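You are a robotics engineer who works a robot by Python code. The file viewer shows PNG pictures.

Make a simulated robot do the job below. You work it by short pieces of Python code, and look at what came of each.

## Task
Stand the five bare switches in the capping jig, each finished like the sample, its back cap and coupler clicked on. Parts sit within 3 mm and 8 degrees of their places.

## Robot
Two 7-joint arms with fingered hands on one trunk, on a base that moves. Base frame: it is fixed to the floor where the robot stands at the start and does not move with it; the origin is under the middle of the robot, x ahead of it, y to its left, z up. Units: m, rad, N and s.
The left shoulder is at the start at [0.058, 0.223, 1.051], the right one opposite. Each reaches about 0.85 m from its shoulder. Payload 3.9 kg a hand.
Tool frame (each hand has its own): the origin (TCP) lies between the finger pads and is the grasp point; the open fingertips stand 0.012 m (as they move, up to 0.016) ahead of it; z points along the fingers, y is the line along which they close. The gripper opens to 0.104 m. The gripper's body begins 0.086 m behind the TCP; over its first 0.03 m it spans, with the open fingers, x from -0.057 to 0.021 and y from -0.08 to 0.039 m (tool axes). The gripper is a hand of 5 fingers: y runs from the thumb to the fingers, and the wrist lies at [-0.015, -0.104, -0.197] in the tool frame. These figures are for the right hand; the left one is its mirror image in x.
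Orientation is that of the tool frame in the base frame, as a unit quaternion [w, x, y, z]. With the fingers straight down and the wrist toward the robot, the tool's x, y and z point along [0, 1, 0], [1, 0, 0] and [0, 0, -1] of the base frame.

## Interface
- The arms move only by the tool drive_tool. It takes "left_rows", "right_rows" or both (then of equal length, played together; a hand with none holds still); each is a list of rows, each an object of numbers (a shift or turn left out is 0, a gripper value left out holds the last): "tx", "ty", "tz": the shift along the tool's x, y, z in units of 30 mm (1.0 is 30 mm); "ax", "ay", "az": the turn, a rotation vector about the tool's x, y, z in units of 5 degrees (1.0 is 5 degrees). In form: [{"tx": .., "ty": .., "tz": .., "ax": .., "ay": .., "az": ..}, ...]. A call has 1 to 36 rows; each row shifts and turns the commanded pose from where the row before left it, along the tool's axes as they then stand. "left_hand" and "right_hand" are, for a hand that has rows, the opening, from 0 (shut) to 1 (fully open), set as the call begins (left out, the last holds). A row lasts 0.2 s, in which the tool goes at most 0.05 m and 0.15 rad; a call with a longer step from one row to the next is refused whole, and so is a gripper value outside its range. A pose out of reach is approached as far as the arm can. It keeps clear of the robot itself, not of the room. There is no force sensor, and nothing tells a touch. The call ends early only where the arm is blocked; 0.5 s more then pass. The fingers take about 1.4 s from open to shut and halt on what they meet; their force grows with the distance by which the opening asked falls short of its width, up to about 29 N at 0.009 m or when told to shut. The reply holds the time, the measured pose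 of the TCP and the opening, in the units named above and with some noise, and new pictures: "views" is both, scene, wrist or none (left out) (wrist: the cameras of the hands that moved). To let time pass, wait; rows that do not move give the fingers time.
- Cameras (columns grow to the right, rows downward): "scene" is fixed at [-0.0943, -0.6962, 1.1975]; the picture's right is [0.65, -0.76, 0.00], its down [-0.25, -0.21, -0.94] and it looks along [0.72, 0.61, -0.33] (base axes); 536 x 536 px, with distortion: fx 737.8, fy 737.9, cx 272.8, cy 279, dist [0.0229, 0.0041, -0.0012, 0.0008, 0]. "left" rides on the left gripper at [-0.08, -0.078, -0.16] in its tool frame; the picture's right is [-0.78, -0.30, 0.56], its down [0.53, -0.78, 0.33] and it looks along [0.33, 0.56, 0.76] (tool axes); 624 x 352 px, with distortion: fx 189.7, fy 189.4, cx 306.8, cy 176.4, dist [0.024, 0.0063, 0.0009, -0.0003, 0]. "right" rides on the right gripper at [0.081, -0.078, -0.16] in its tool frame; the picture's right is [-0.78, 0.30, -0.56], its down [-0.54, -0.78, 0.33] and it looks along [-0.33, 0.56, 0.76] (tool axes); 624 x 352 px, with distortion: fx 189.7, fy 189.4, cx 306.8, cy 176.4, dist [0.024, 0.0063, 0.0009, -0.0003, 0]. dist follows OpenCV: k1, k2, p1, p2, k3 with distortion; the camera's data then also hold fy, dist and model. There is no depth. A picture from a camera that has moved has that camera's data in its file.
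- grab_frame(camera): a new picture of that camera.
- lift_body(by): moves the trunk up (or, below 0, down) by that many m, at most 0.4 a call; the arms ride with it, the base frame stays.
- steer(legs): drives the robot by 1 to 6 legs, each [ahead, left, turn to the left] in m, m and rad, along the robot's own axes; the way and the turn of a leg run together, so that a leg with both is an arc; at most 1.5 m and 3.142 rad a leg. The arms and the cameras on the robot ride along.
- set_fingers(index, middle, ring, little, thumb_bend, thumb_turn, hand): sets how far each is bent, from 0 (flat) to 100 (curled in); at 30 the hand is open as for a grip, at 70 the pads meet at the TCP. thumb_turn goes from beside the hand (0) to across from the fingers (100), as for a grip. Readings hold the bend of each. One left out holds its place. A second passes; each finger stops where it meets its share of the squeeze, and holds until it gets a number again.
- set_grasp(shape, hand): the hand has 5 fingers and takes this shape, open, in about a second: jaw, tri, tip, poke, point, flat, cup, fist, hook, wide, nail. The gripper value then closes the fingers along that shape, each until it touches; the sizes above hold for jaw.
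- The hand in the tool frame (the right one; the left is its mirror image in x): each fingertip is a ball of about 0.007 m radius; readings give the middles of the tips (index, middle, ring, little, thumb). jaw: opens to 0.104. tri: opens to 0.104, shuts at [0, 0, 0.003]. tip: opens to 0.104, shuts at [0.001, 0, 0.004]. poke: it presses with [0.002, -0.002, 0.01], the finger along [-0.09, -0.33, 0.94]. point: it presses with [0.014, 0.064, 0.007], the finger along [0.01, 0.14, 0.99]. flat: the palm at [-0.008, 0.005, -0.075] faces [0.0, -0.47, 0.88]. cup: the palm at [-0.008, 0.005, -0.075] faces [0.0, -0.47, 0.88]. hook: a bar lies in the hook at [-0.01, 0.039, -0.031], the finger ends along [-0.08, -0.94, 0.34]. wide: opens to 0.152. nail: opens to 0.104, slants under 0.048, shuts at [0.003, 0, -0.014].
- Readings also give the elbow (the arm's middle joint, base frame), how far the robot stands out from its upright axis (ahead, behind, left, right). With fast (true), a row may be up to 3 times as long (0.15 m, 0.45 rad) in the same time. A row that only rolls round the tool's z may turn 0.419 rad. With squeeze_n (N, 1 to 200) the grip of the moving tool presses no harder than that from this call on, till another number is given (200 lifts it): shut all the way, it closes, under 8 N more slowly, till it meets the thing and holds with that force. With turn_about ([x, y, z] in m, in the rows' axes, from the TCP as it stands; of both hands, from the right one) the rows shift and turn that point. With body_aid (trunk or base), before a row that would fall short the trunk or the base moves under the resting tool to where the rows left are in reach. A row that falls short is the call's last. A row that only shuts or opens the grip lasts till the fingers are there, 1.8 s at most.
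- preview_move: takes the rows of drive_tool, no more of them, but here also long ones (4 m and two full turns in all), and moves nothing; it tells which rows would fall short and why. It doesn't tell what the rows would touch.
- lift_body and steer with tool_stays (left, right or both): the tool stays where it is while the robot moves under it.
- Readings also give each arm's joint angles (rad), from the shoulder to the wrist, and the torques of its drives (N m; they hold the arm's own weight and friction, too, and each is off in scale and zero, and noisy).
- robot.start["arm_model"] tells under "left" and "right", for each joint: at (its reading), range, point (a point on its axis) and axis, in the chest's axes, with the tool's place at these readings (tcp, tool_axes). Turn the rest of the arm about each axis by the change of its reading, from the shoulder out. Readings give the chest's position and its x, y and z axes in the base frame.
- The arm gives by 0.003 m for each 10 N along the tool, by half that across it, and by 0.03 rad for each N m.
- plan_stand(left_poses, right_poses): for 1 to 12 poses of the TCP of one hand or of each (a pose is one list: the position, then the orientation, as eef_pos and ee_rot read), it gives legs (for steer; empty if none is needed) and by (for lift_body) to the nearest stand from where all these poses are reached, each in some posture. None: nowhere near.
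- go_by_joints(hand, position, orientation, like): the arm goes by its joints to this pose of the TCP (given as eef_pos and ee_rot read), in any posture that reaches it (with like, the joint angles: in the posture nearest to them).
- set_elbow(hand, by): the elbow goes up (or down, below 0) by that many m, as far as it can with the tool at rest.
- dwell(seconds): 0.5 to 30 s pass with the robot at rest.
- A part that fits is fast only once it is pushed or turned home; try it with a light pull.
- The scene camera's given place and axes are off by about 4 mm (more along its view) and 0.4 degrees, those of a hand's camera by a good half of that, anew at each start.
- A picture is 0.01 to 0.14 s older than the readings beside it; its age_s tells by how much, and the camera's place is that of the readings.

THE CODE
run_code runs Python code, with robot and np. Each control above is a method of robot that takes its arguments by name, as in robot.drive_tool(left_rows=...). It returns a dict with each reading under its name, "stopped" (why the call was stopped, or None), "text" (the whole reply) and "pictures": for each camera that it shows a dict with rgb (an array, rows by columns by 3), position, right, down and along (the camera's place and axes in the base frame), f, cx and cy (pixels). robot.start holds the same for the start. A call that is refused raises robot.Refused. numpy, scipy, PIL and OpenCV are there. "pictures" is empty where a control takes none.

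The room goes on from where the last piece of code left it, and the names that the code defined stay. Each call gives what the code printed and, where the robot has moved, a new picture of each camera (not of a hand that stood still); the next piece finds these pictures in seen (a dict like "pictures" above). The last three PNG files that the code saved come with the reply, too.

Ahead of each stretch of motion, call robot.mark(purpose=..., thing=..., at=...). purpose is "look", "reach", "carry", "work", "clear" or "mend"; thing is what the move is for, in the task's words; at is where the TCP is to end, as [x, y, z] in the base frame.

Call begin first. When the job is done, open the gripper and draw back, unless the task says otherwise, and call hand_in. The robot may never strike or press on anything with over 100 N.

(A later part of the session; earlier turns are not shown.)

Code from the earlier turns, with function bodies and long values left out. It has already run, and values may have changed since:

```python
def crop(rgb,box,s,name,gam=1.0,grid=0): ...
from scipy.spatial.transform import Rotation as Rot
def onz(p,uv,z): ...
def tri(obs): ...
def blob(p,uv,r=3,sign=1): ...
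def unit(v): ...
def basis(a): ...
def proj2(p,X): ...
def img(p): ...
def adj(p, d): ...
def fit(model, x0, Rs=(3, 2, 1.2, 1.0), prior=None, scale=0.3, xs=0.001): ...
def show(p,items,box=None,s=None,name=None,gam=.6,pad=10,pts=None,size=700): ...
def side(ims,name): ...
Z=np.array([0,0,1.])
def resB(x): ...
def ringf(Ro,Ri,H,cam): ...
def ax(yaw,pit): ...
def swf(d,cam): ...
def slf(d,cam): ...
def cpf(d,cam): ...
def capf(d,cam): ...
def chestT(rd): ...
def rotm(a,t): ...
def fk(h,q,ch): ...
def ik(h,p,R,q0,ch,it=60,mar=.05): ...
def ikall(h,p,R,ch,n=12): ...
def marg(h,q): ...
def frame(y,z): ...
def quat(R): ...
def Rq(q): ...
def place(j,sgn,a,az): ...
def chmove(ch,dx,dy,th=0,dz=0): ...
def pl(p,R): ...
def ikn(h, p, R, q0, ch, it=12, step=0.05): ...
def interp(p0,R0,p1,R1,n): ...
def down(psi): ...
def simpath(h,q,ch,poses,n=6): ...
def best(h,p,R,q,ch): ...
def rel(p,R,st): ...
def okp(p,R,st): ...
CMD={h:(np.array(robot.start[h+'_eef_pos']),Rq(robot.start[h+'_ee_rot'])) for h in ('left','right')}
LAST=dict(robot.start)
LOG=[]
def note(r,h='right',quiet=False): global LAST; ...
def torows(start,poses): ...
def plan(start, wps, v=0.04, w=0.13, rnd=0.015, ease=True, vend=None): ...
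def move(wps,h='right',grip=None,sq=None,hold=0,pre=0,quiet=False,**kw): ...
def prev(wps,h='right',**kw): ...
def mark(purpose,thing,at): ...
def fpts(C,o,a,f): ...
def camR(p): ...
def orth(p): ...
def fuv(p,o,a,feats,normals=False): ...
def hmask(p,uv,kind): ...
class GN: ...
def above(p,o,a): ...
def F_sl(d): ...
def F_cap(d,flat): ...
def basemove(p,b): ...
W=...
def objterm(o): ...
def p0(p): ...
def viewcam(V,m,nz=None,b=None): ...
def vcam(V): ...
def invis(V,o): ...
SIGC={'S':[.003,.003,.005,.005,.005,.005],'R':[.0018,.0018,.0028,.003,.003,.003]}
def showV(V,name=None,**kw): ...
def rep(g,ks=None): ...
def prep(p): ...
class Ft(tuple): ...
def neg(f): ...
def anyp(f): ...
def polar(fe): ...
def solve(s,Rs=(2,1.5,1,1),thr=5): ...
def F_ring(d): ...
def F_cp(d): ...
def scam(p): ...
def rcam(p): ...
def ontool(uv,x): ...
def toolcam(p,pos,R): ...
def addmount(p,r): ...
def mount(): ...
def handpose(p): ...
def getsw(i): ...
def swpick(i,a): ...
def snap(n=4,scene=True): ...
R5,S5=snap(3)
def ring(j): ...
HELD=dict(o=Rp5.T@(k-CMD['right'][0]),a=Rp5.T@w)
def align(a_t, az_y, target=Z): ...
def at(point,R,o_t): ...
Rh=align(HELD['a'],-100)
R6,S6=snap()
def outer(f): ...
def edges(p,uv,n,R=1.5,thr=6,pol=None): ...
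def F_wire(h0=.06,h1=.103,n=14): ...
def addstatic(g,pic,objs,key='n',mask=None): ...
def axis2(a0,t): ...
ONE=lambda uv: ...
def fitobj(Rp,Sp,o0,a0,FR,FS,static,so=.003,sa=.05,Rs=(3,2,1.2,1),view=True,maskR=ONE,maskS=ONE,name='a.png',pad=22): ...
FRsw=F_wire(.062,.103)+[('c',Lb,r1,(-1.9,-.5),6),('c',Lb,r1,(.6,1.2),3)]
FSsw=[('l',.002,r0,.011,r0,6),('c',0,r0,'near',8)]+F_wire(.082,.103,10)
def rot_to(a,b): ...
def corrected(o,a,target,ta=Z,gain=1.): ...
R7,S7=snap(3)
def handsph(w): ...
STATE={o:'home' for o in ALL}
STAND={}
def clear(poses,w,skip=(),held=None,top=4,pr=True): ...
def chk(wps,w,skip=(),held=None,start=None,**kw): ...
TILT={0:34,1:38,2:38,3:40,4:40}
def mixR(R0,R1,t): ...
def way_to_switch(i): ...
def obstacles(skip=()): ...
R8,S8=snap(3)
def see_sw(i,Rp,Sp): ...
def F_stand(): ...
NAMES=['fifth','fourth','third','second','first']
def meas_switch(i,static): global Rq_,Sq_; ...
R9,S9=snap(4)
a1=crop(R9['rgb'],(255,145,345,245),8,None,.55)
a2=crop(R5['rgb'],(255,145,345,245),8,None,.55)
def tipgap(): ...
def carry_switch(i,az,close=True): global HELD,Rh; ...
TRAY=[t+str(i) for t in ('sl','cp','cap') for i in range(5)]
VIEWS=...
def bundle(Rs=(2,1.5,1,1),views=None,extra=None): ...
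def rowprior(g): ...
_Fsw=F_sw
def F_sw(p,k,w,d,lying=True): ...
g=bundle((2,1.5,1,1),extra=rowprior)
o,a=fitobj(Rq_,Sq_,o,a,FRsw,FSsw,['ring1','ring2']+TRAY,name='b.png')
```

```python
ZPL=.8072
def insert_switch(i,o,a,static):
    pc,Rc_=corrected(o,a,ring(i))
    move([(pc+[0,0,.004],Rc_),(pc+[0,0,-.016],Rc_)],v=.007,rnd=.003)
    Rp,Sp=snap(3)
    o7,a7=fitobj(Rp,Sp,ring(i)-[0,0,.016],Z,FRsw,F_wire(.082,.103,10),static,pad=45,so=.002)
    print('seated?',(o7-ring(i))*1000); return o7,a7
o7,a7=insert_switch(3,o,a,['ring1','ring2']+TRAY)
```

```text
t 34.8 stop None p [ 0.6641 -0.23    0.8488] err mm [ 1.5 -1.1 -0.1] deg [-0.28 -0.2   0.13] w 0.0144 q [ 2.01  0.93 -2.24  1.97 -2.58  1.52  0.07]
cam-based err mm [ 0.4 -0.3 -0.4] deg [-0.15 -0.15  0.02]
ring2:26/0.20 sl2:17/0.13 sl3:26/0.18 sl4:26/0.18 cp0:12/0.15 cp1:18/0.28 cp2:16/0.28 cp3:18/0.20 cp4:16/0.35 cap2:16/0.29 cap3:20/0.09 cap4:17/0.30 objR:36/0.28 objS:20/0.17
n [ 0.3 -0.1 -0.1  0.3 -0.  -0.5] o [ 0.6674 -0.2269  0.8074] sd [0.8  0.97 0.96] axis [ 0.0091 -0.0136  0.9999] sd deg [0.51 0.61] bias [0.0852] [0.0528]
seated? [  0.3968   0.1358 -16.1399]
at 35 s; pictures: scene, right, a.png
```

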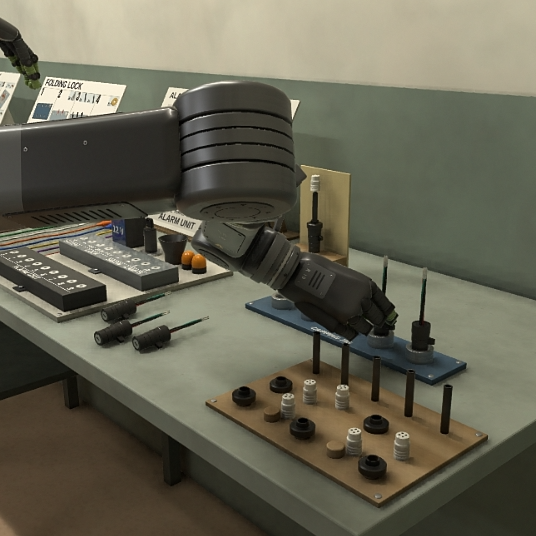

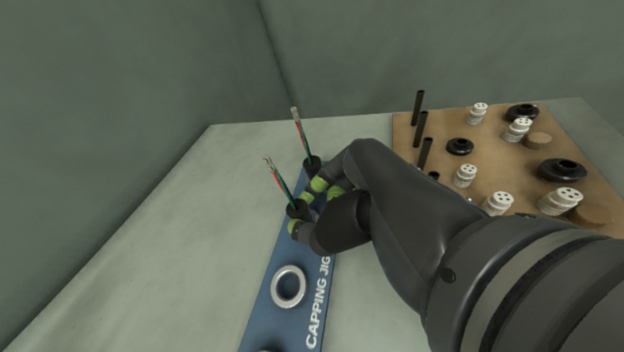

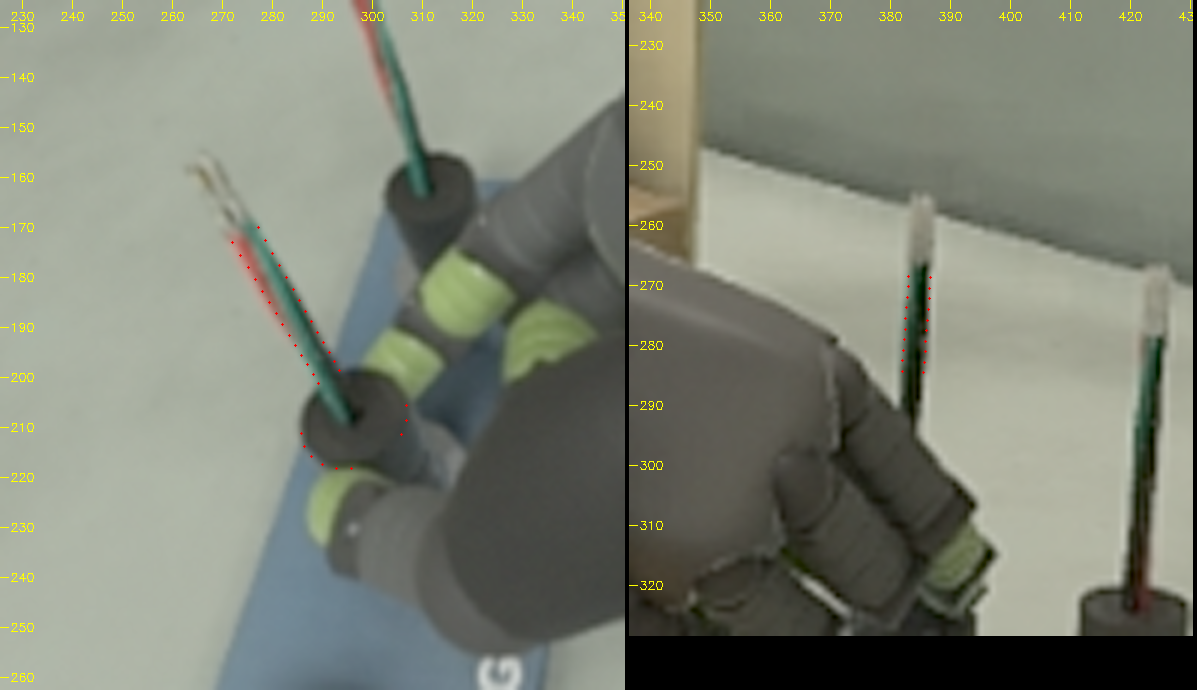

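```python
def truehand(p,n):
    q=adj(p,np.asarray(n)); return handpose(q)
def viserr(p,n,cmd=None):
    cmd=cmd or CMD['right']; hp,hR=truehand(p,n); return ((hp-cmd[0])*1000).round(1),np.degrees(Rot.from_matrix(hR@cmd[1].T).as_rotvec()).round(2)
print(viserr(Rq_,W['nR10'],(LOG[-2][1],LOG[-2][2])))
def next_switch(i):
    global Rq_,Sq_
    STAND[i+1]='bare'
    wps=way_to_switch(i); po=plan(CMD['right'],wps,rnd=.025,v=.005,w=.02,ease=False); c=clear(po[6:],.032,skip=('sw%d'%i,'table')); t=prev(wps,rnd=.025)
    if c<.002 or 'every row' not in t: return
    mark('clear',NAMES[i+1]+' switch, standing in the jig',wps[0][0])
    move([],grip=.032/.104,hold=1)
    mark('reach',NAMES[i]+' bare switch',wps[-1][0])
    move(wps,rnd=.025)
    Rq_,Sq_=snap(3); see_sw(i,Rq_,Sq_)
next_switch(2)
```

```text
(array([-0.8,  0.4, -1.8]), array([-0.32,  0.02,  0.07]))
clear mm: sw1-thIP 10.9 @88, st3-thT 14.4 @0, sl0-lp 23.9 @0, st4-ixD 27.7 @0 of 89
16 rows: every row is in reach
right fingertips at the last pose, as now bent (base frame): [[0.496, -0.009, 0.811], [0.527, 0.004, 0.868], [0.517, 0.008, 0.883], [0.511, 0.01, 0.894], [0.499, 0.022, 0.813]]
t 36.4 stop None p [ 0.6641 -0.2301  0.849 ] err mm [ 1.5 -1.2  0.1] deg [-0.28 -0.2   0.13] w 0.0321 q [ 2.01  0.93 -2.24  1.97 -2.57  1.52  0.07]
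t 40.2 stop None p [0.4984 0.0066 0.8153] err mm [-1.1  1.6  0.4] deg [-0.12 -0.04  0.04] w 0.0321 q [ 2.05  0.25 -2.22  1.6  -1.04  1.86 -0.65]
cam-based err mm [-2.8  1.4  0.9] deg [-0.01 -0.01  0.11]
at 40 s; pictures: scene, right, a.png
```

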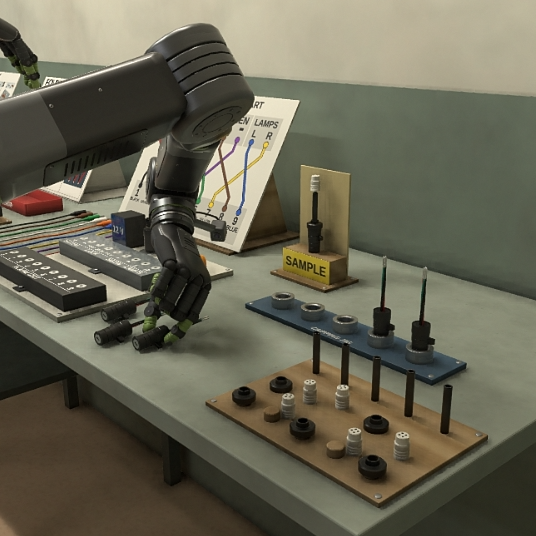

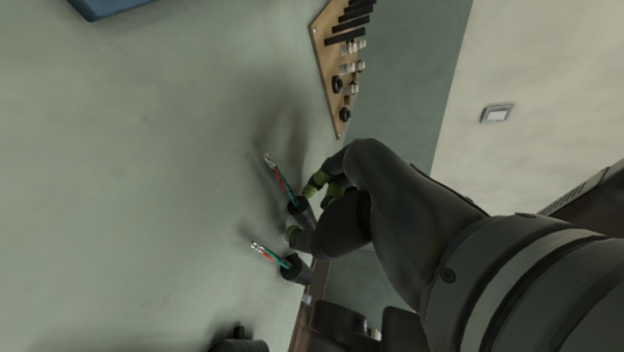

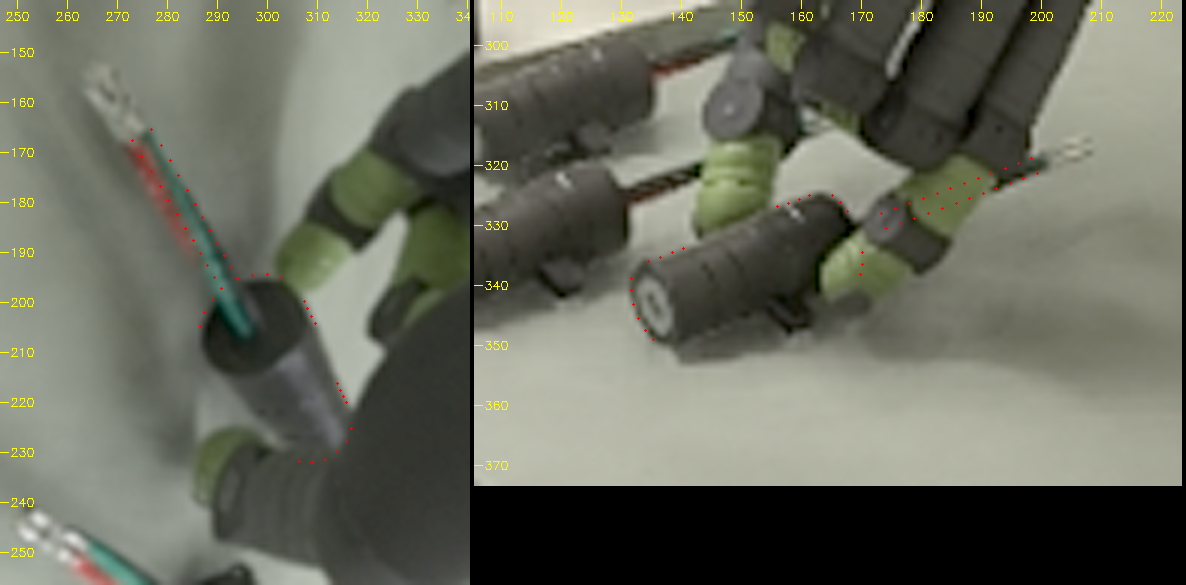

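```python
if carry_switch(2,-100): o,a=meas_switch(2,['ring0','ring1']+TRAY); print(viserr(Rq_,fitobj.g.x['n'])); VIEWS.append(dict(n='R11',p=Rq_,k='R',pre=0,obj=['ring0','ring1']+TRAY))
```

```text
t 41.8 stop None p [0.4966 0.0046 0.8186] err mm [-2.9 -0.4  3.7] deg [-0.37  0.08  0.  ] w 0.0225 q [ 2.05  0.25 -2.22  1.6  -1.04  1.86 -0.66]
tips 0.0224 [ 0.0038 -0.0044  0.002 ]
BAD GRIP
at 42 s; pictures: scene, right
```

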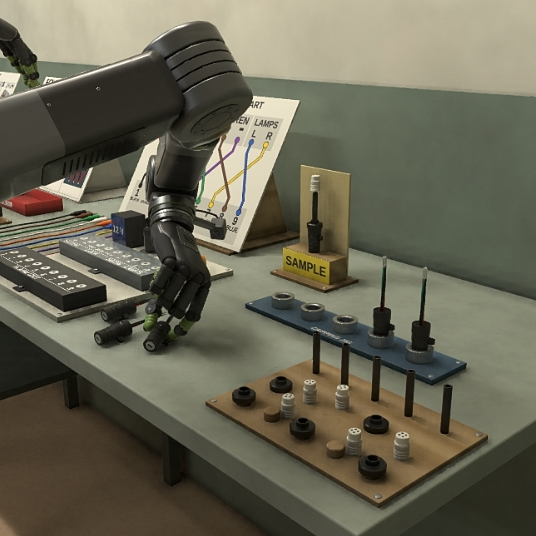

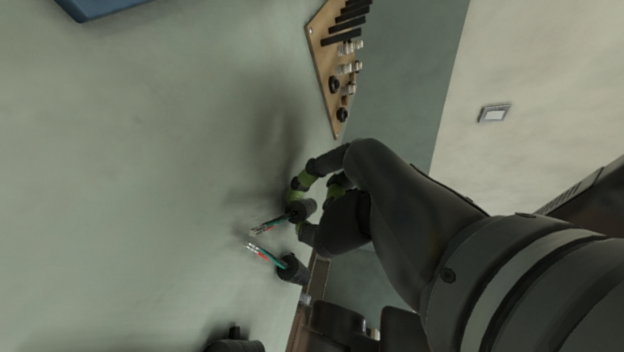

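```python
print(LAST['right_fingertips'],LAST['right_bend'],LAST['right_joint torques'],LOG[-2][5]['right_joint torques'])
R12,S12=snap(5)
crop(R12['rgb'],(235,150,345,290),8,'a.png',.55,10); crop(S12['rgb'],(90,285,215,365),11,'b.png',.5,10)
```

```text
[[0.015, 0.0068, 0.0023], [-0.0087, -0.0021, -0.0544], [-0.0253, -0.007, -0.06], [-0.0358, -0.0071, -0.0683], [-0.0073, -0.0156, 0.0018]] [70.0, 97.0, 99.0, 100.0, 62.0, 100.0] [8.84, -0.56, 5.77, -1.42, -0.44, -1.13, 0.17] [11.68, 1.06, 6.81, -1.15, 0.07, 0.77, 0.15]
cam-based err mm [-0.2 -1.   4.4] deg [-0.4  -0.05 -0.01]
at 42 s; pictures: a.png, b.png
```

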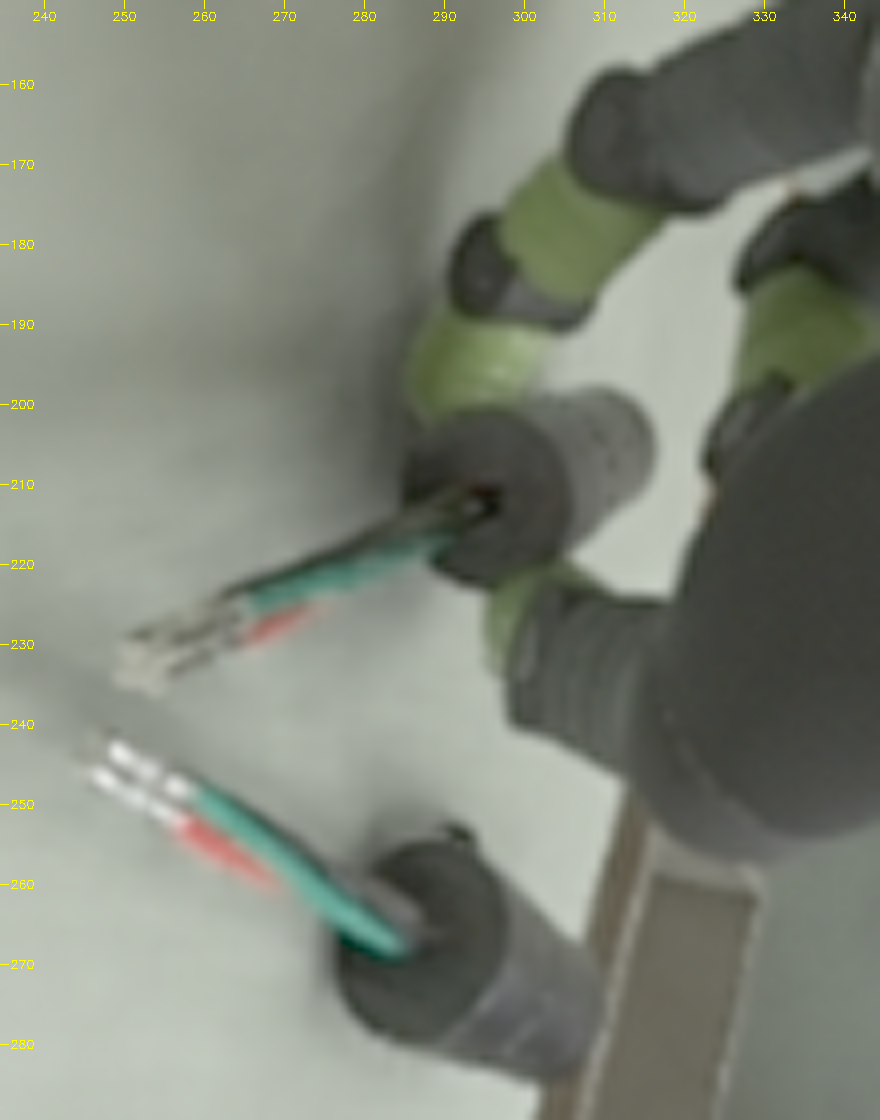

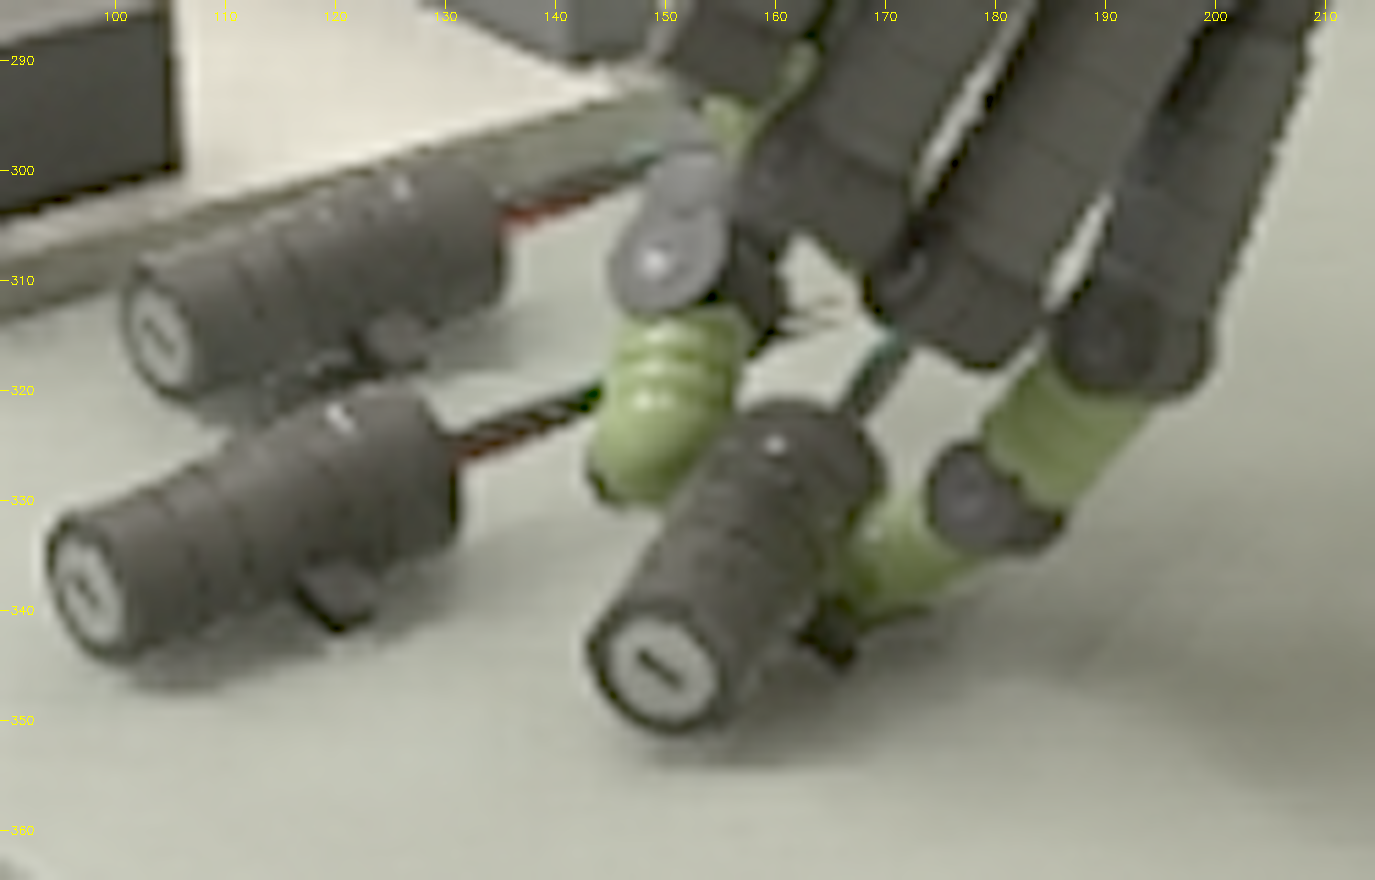

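```python
mark('mend','third bare switch, turned in the pinch',CMD['right'][0]+[0,0,.025])
move([],grip=.040/.104,hold=1)
print(LAST['right_fingertips'])
move([(CMD['right'][0]+[0,0,.025],CMD['right'][1])],v=.02)
R13,S13=snap(4)
crop(R13['rgb'],(190,150,345,310),7,'a.png',.55,10); crop(S13['rgb'],(90,285,215,365),11,'b.png',.5,10)
```

```text
t 46.9 stop None p [0.498  0.0077 0.8148] err mm [-1.5  2.7 -0.1] deg [-0.16 -0.04 -0.07] w 0.0443 q [ 2.05  0.25 -2.22  1.6  -1.04  1.86 -0.65]
[[-0.0003, 0.0283, 0.0045], [-0.0085, -0.003, -0.0467], [-0.0252, -0.0072, -0.0552], [-0.0372, -0.0072, -0.0621], [0.0003, -0.0285, 0.0033]]
t 48.0 stop None p [0.4988 0.0066 0.8408] err mm [-0.7  1.6  0.9] deg [-0.01 -0.05  0.01] w 0.0443 q [ 2.1   0.26 -2.21  1.61 -1.01  1.89 -0.66]
cam-based err mm [-1.5  0.9 -0.7] deg [-0.03 -0.01  0.01]
at 48 s; pictures: scene, right, a.png, b.png
```

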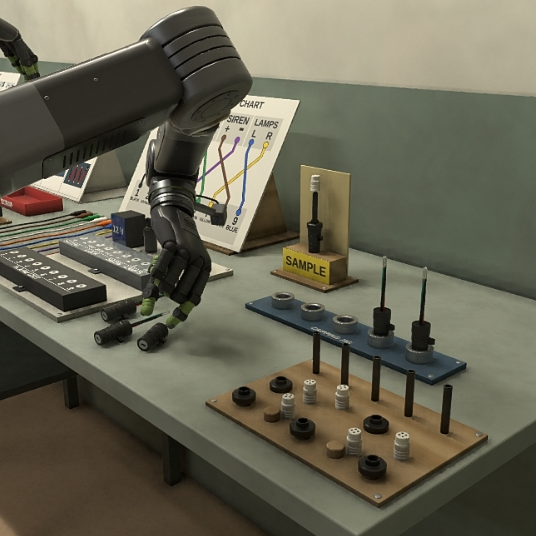

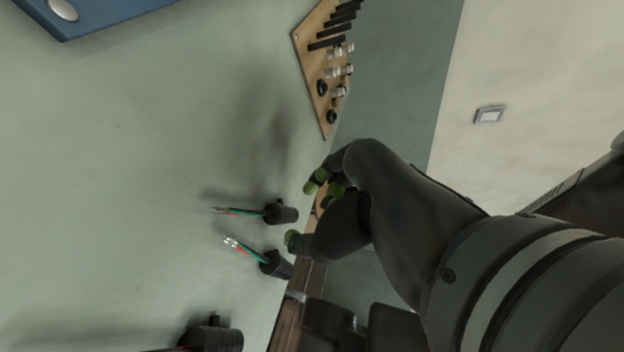

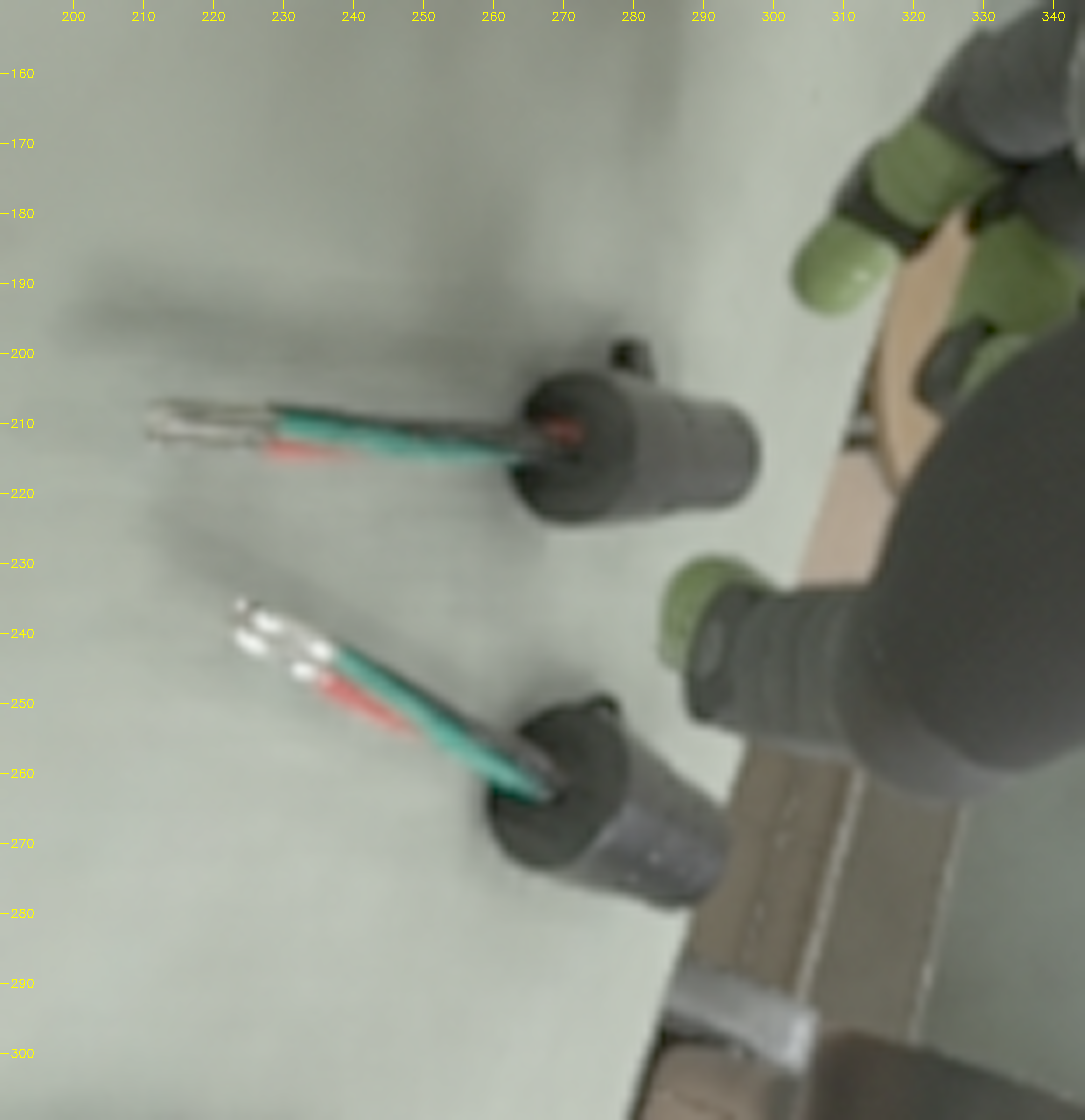

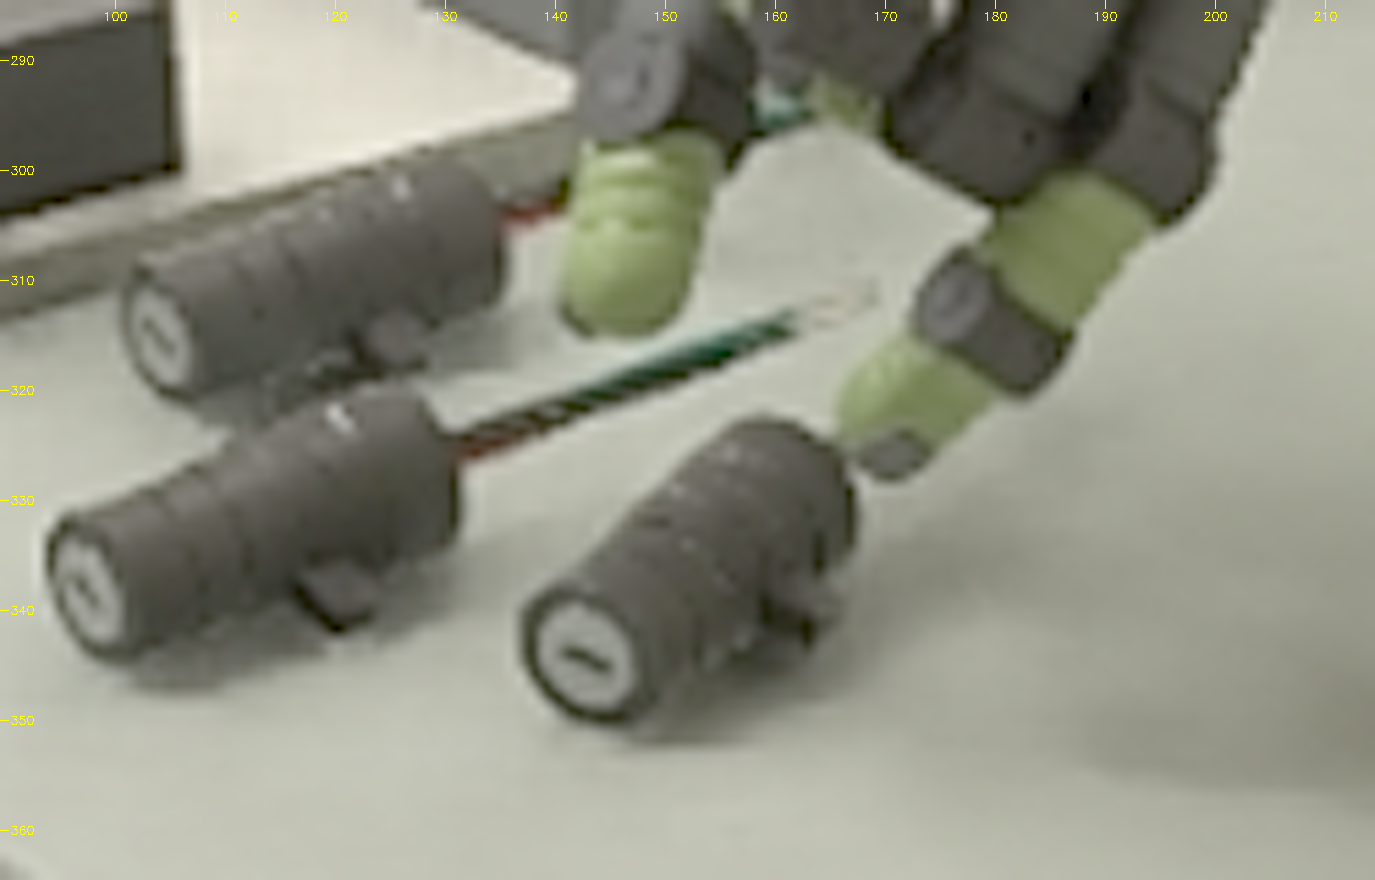

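```python
k,_=tri([(scam(S13),(142.7,344.3)),(rcam(R13),(292,214.5))]); t_=onz(rcam(R13),(228,211.3),.8096+.106*.047)
print(k,_,t_,np.linalg.norm(t_-k))
w=unit(t_-k); d=W['swd']
k,w=fitobj(R13,S13,k,w,F_sw(R13,k,w,d),F_sw(S13,k,w,d)[1:],['sw1','sl0','sl1','sl2','cap0','cap1','cp0'],Rs=(2.5,1.5,1,1))
W['sw2']=np.array([k[0],k[1],np.arctan2(w[1],w[0])]); print(W['sw2'],np.degrees(W['sw2'][2]))
for V in VIEWS: V['obj']=[o for o in V['obj'] if o!='sw2']
print(viserr(R13,fitobj.g.x['n']))
pg,Rg=swpick(2,38); pg=pg+[.001,-.0012,.0005]
wps=[(pg+[0,0,.024],Rg),(pg,Rg)]
chk(wps,.031,rnd=.005); prev(wps,rnd=.005)
```

```text
[0.4635 0.0018 0.809 ] [0.0772 0.0452 0.0398 0.075 ] [0.5631 0.0374 0.8146] 0.10593784502796903
sw1:43/0.36 sl0:25/0.14 sl1:26/0.20 sl2:23/0.27 cap0:19/0.27 cap1:20/0.17 cp0:14/0.28 objR:48/0.36 objS:20/0.09
n [ 1.  -0.3 -0.2  0.3  0.4 -0.8] o [0.4634 0.0015 0.8092] sd [0.24 0.19 0.25] axis [0.9433 0.3275 0.0534] sd deg [0.16 0.52] bias [0.1316] [-0.0539]
[0.4634 0.0015 0.3341] 19.1440385263131
(array([-1.5,  0.3,  0.4]), array([-0.01,  0.03,  0.05]))
clear mm: sw2-thT 2.1 @27, table-ixT 3.9 @27, sw1-thIP 5.0 @27, sw0-thMP 47.1 @27 of 28
6 rows: every row is in reach
right fingertips at the last pose, as now bent (base frame): [[0.51, -0.013, 0.812], [0.52, 0.023, 0.859], [0.511, 0.024, 0.875], [0.505, 0.023, 0.887], [0.492, 0.04, 0.813]]
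at 48 s; pictures: scene, a.png
```

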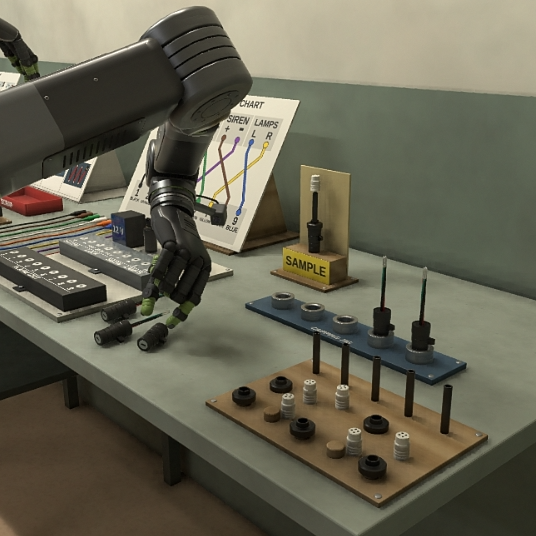

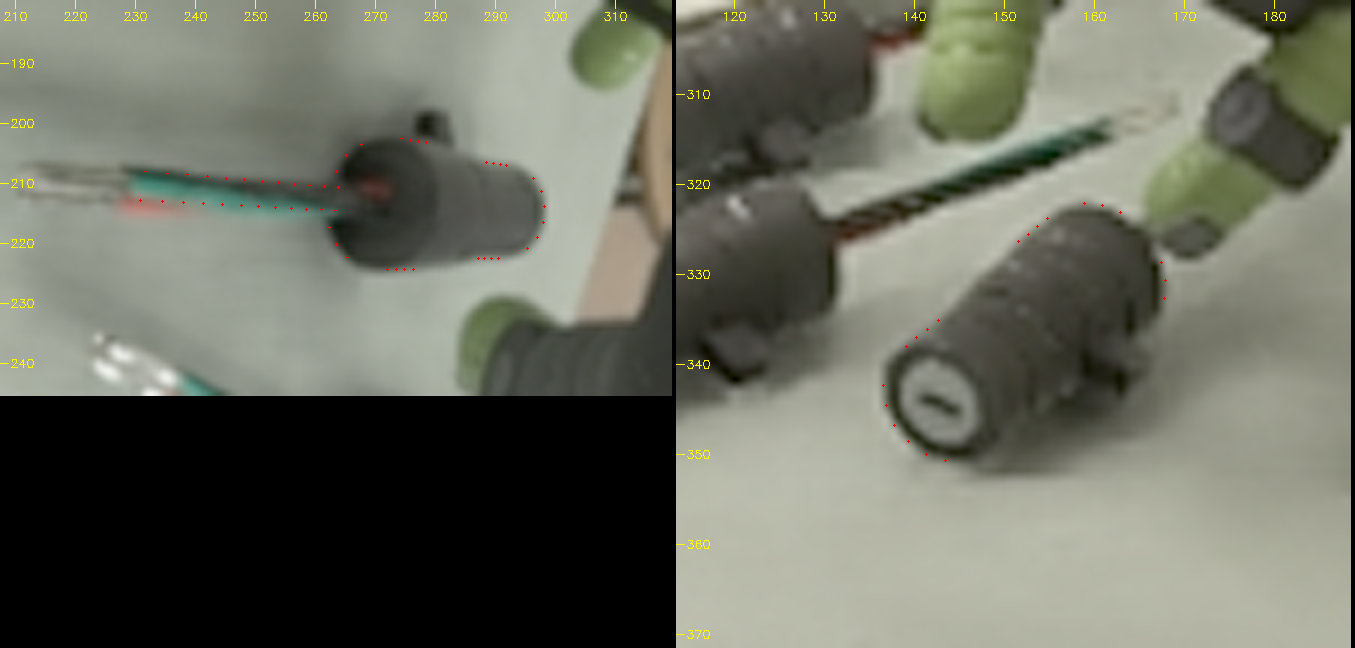

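```python
mark('mend','third bare switch, gripped anew',pg)
move(wps,rnd=.005,grip=.031/.104)
Rq_,Sq_=snap(2); print(LAST['right_fingertips'])
if LAST['right_gripper_width']<.036:
    move([],grip=0,sq=7,hold=1); print(LAST['right_fingertips'],tipgap())
    Rq_,Sq_=snap(3)
see_sw(2,Rq_,Sq_)
```

```text
t 49.6 stop None p [0.5023 0.0163 0.8146] err mm [-0.9  2.5 -0.3] deg [ 0.11 -0.09  0.15] w 0.0299 q [ 2.09  0.16 -2.21  1.74 -1.27  1.83 -0.86]
cam-based err mm [-2.8  1.8  1.1] deg [0.09 0.03 0.06]
[[0.0005, 0.0214, 0.0038], [-0.0083, -0.0025, -0.0468], [-0.0252, -0.0072, -0.0552], [-0.0357, -0.0081, -0.0618], [0.0002, -0.0239, 0.003]]
t 51.8 stop None p [0.5015 0.0143 0.8146] err mm [-1.7  0.5 -0.3] deg [ 0.08 -0.09  0.04] w 0.0191 q [ 2.09  0.16 -2.21  1.74 -1.27  1.83 -0.86]
[[-0.0003, 0.0149, 0.0043], [-0.0078, -0.003, -0.0565], [-0.0247, -0.0057, -0.0655], [-0.0377, -0.0048, -0.07], [-0.0005, -0.0176, 0.0035]] (np.float64(0.0325), array([-0.0004, -0.0014,  0.0039]))
cam-based err mm [-1.3  0.7  0.1] deg [ 0.16 -0.13  0.04]
at 52 s; pictures: scene, right, a.png
```

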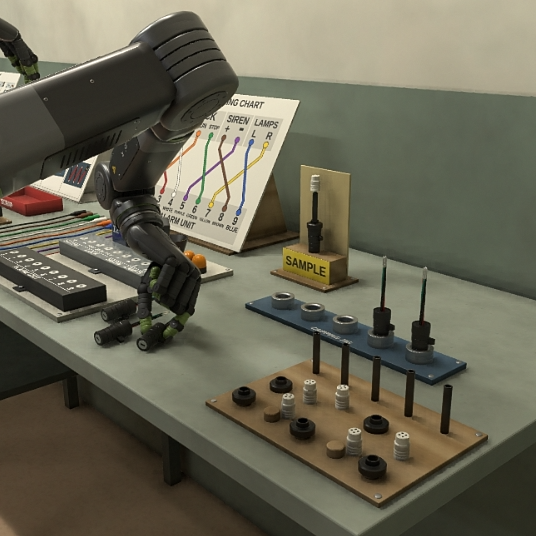

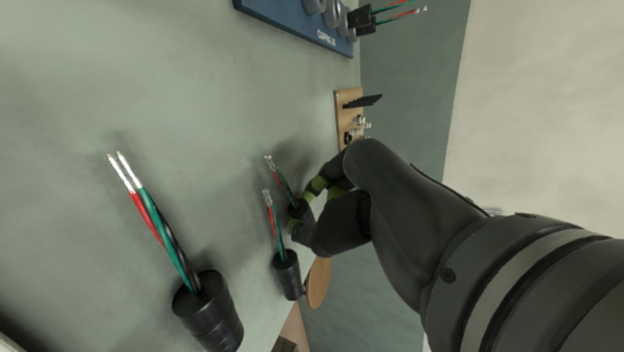

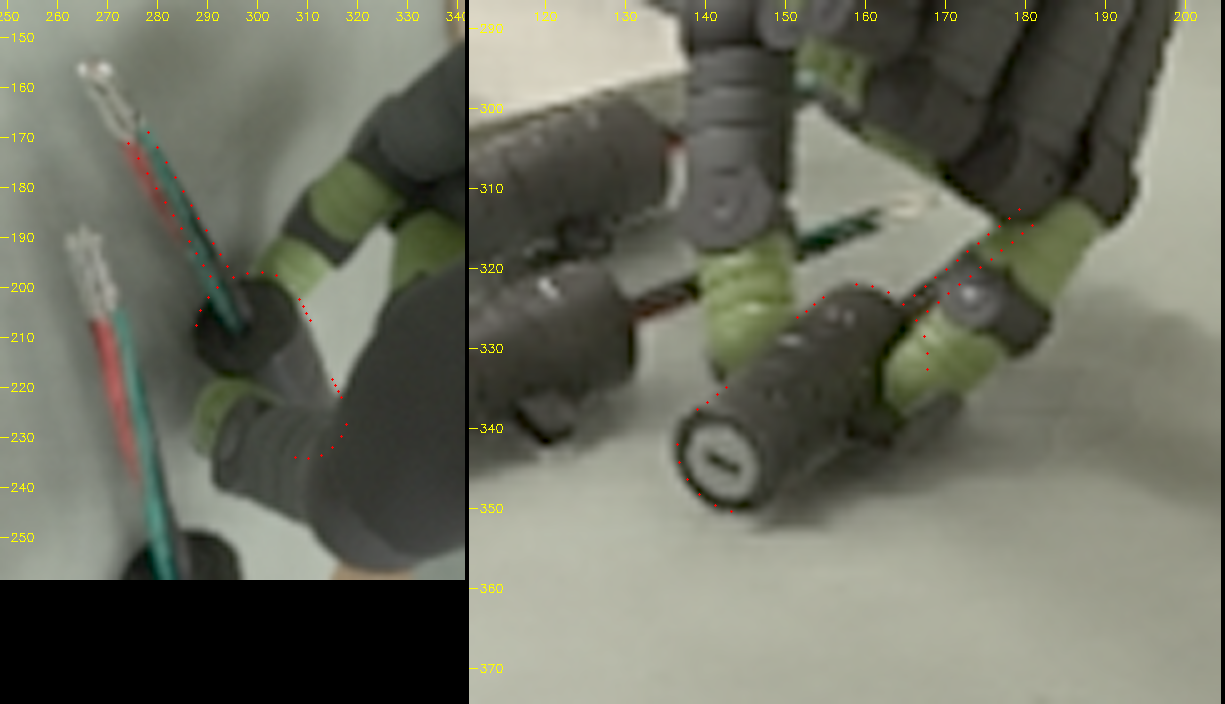

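```python
RCLOSE=Rq_
crop(Rq_['rgb'],(90,135,260,352),6,'b.png',.7,10)
if carry_switch(2,-100,False): o,a=meas_switch(2,['ring0','ring1']+TRAY); print(viserr(Rq_,fitobj.g.x['n'])); VIEWS.append(dict(n='R11',p=Rq_,k='R',pre=0,obj=['ring0','ring1']+TRAY))
```

```text
tips 0.0325 [-0.0004 -0.0014  0.0039]
clear mm: ring2-held 7.0 @89, table-held 22.8 @0, sw1-thT 24.3 @0, st3-ixD 25.8 @89 of 90
17 rows: every row is in reach
right fingertips at the last pose, as now bent (base frame): [[0.672, -0.182, 0.846], [0.623, -0.155, 0.878], [0.607, -0.149, 0.869], [0.596, -0.147, 0.863], [0.677, -0.149, 0.847]]
t 55.4 stop None p [ 0.6707 -0.1663  0.8752] err mm [-0.8  0.3 -0.1] deg [-0.09  0.11  0.25] w 0.0191 q [ 2.12  0.74 -2.29  2.01 -2.43  1.62  0.21]
cam-based err mm [-0.4  0.5 -0.9] deg [-0.19 -0.03  0.28]
ring1:26/0.18 sl1:12/0.23 sl2:22/0.20 sl3:18/0.15 sl4:20/0.12 cp0:16/0.23 cp1:19/0.18 cp2:14/0.28 cp3:17/0.40 cp4:16/0.32 cap0:14/0.31 cap2:19/0.23 cap3:20/0.10 cap4:17/0.11 objR:34/0.32 objS:40/0.24
n [ 0.6  0.1 -0.3  0.5  1.3  1. ] o [ 0.6744 -0.1651  0.8345] sd [0.36 0.28 0.34] axis [-0.0086  0.0053  0.9999] sd deg [0.25 0.2 ] bias [0.0237] [0.083]
key - ring [-0.5877  0.49   10.9431] in hand [-0.0306 -0.002   0.0272] [ 0.7822 -0.0037 -0.623 ]
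(array([-1.2,  0.6, -0.9]), array([-0.19, -0.01,  0.18]))
at 55 s; pictures: scene, right, b.png, a.png
```

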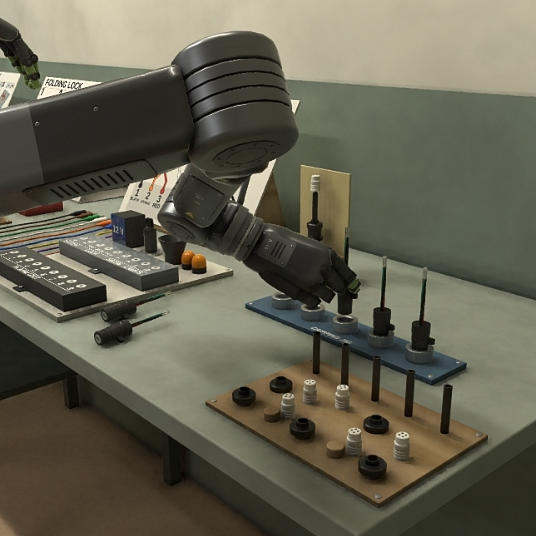

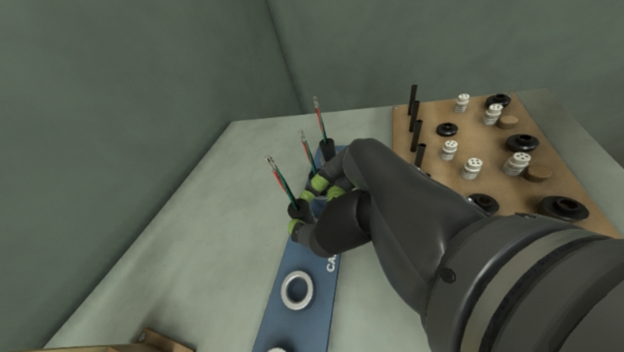

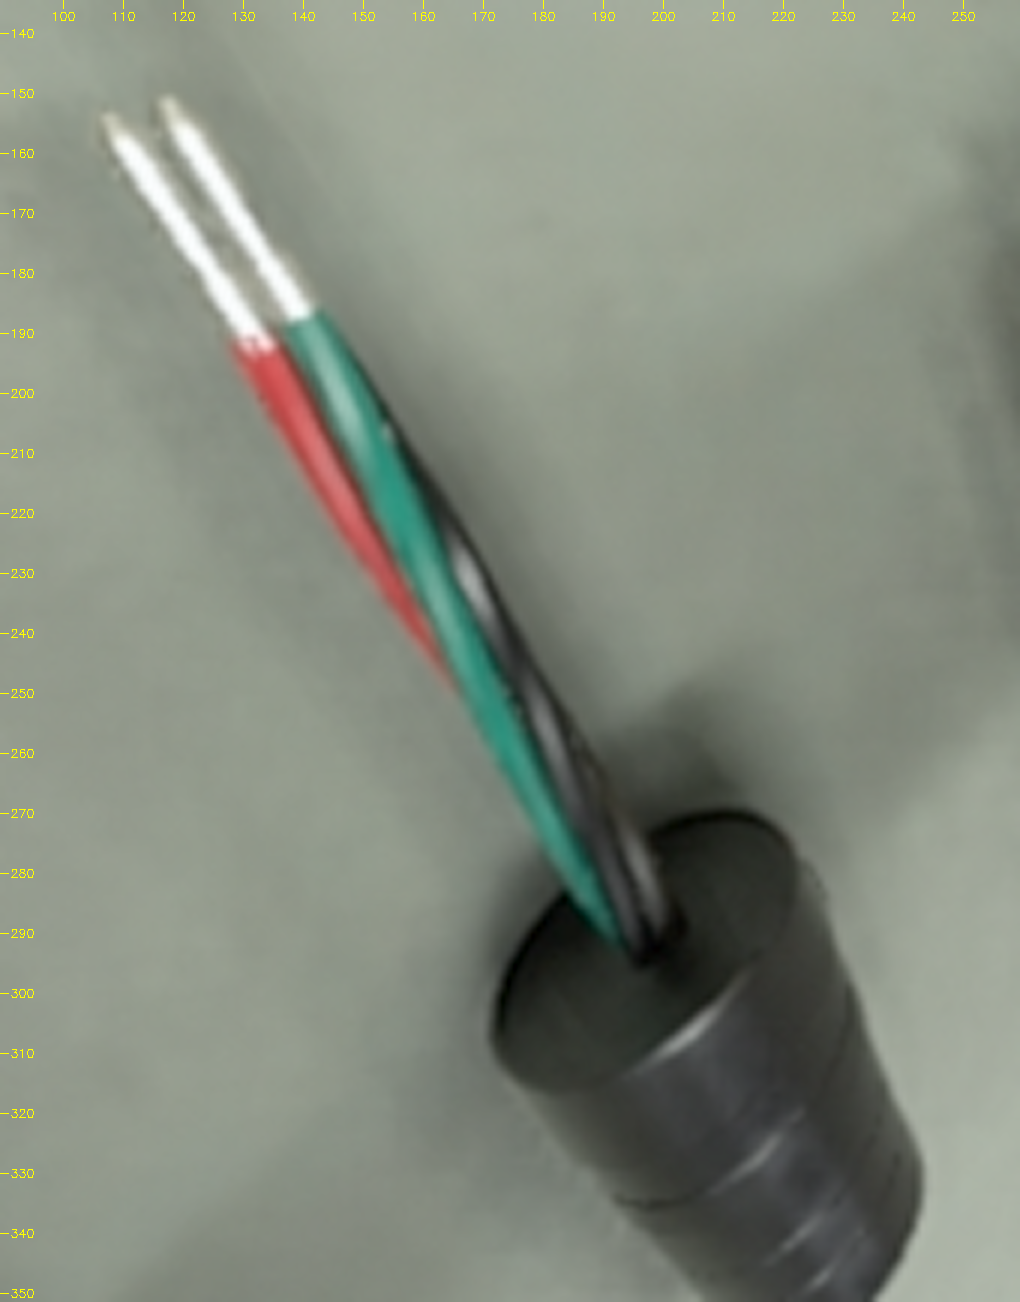

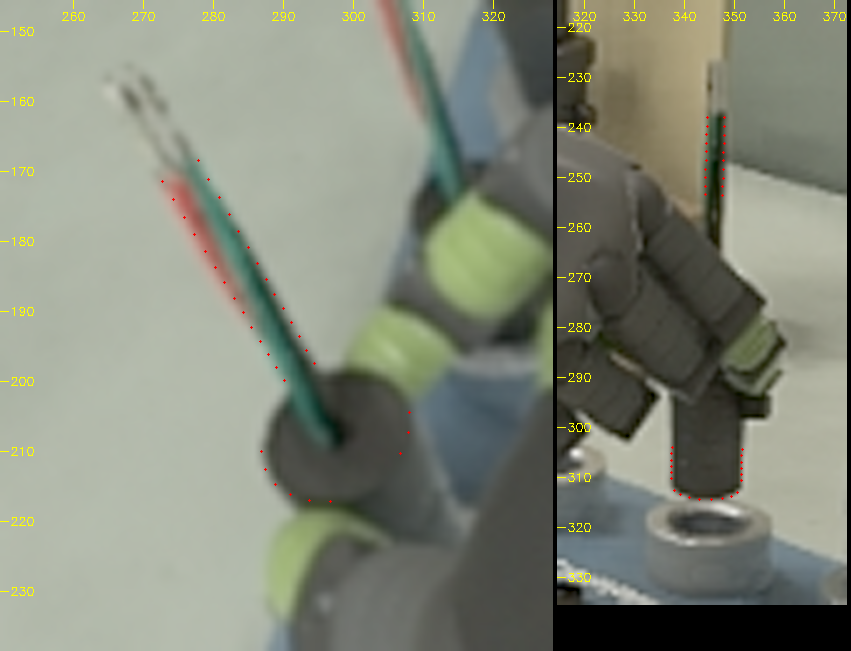

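```python
o7,a7=insert_switch(2,o,a,['ring0','ring1']+TRAY)
def way_to_switch(i):
    p,R=CMD['right']; pg,Rg=swpick(i,TILT[i]); pg=pg+[.0013,-.0013,.0002]
    back=p-R[:,2]*.03+[0,0,.035]
    mid=(back+pg)/2; mid[2]=.925
    return [(back,R),(mid,mixR(R,Rg,.5)),(pg+[0,0,.06],mixR(R,Rg,.97)),(pg+[0,0,.03],Rg),(pg,Rg)]
if abs(o7[2]-ring(2)[2]+.016)<.003 and a7[2]>.998: next_switch(1)
```

```text
t 57.0 stop None p [ 0.6725 -0.1677  0.8485] err mm [ 0.1 -0.4  0.1] deg [-0.21 -0.14  0.2 ] w 0.0191 q [ 2.06  0.72 -2.3   1.98 -2.46  1.6   0.24]
cam-based err mm [-1.6 -0.   0.4] deg [-0.19 -0.12  0.24]
ring1:26/0.21 sl1:24/0.20 sl2:24/0.24 sl3:18/0.27 sl4:19/0.09 cp0:17/0.30 cp1:17/0.20 cp2:16/0.35 cp3:18/0.28 cp4:16/0.37 cap0:16/0.31 cap1:20/0.25 cap2:17/0.19 cap3:20/0.10 cap4:17/0.26 objR:36/0.24 objS:19/0.19
n [-0.6  0.2  0.  -0.6  0.2  1.3] o [ 0.6754 -0.1652  0.8064] sd [0.82 1.01 0.98] axis [-0.0041 -0.0107  0.9999] sd deg [0.52 0.64] bias [0.0741] [-0.0031]
seated? [  0.4122   0.3601 -17.1392]
clear mm: st2-thT 14.0 @0, sw0-thIP 14.8 @89, st3-ixD 27.3 @0, sl0-palm 43.4 @0 of 90
16 rows: every row is in reach
right fingertips at the last pose, as now bent (base frame): [[0.475, 0.042, 0.811], [0.506, 0.057, 0.867], [0.496, 0.061, 0.882], [0.49, 0.061, 0.894], [0.478, 0.075, 0.812]]
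t 58.6 stop None p [ 0.6726 -0.168   0.8485] err mm [ 0.2 -0.7  0.1] deg [-0.21 -0.04  0.2 ] w 0.0317 q [ 2.06  0.72 -2.3   1.98 -2.46  1.6   0.24]
t 62.3 stop None p [0.4792 0.0573 0.8157] err mm [-0.1  0.2  1.1] deg [-0.05 -0.08 -0.05] w 0.0317 q [ 2.01  0.15 -2.14  1.62 -1.01  1.87 -0.55]
cam-based err mm [-0.1  0.4  0.5] deg [-0.04  0.07  0.03]
at 62 s; pictures: scene, right, a.png
```

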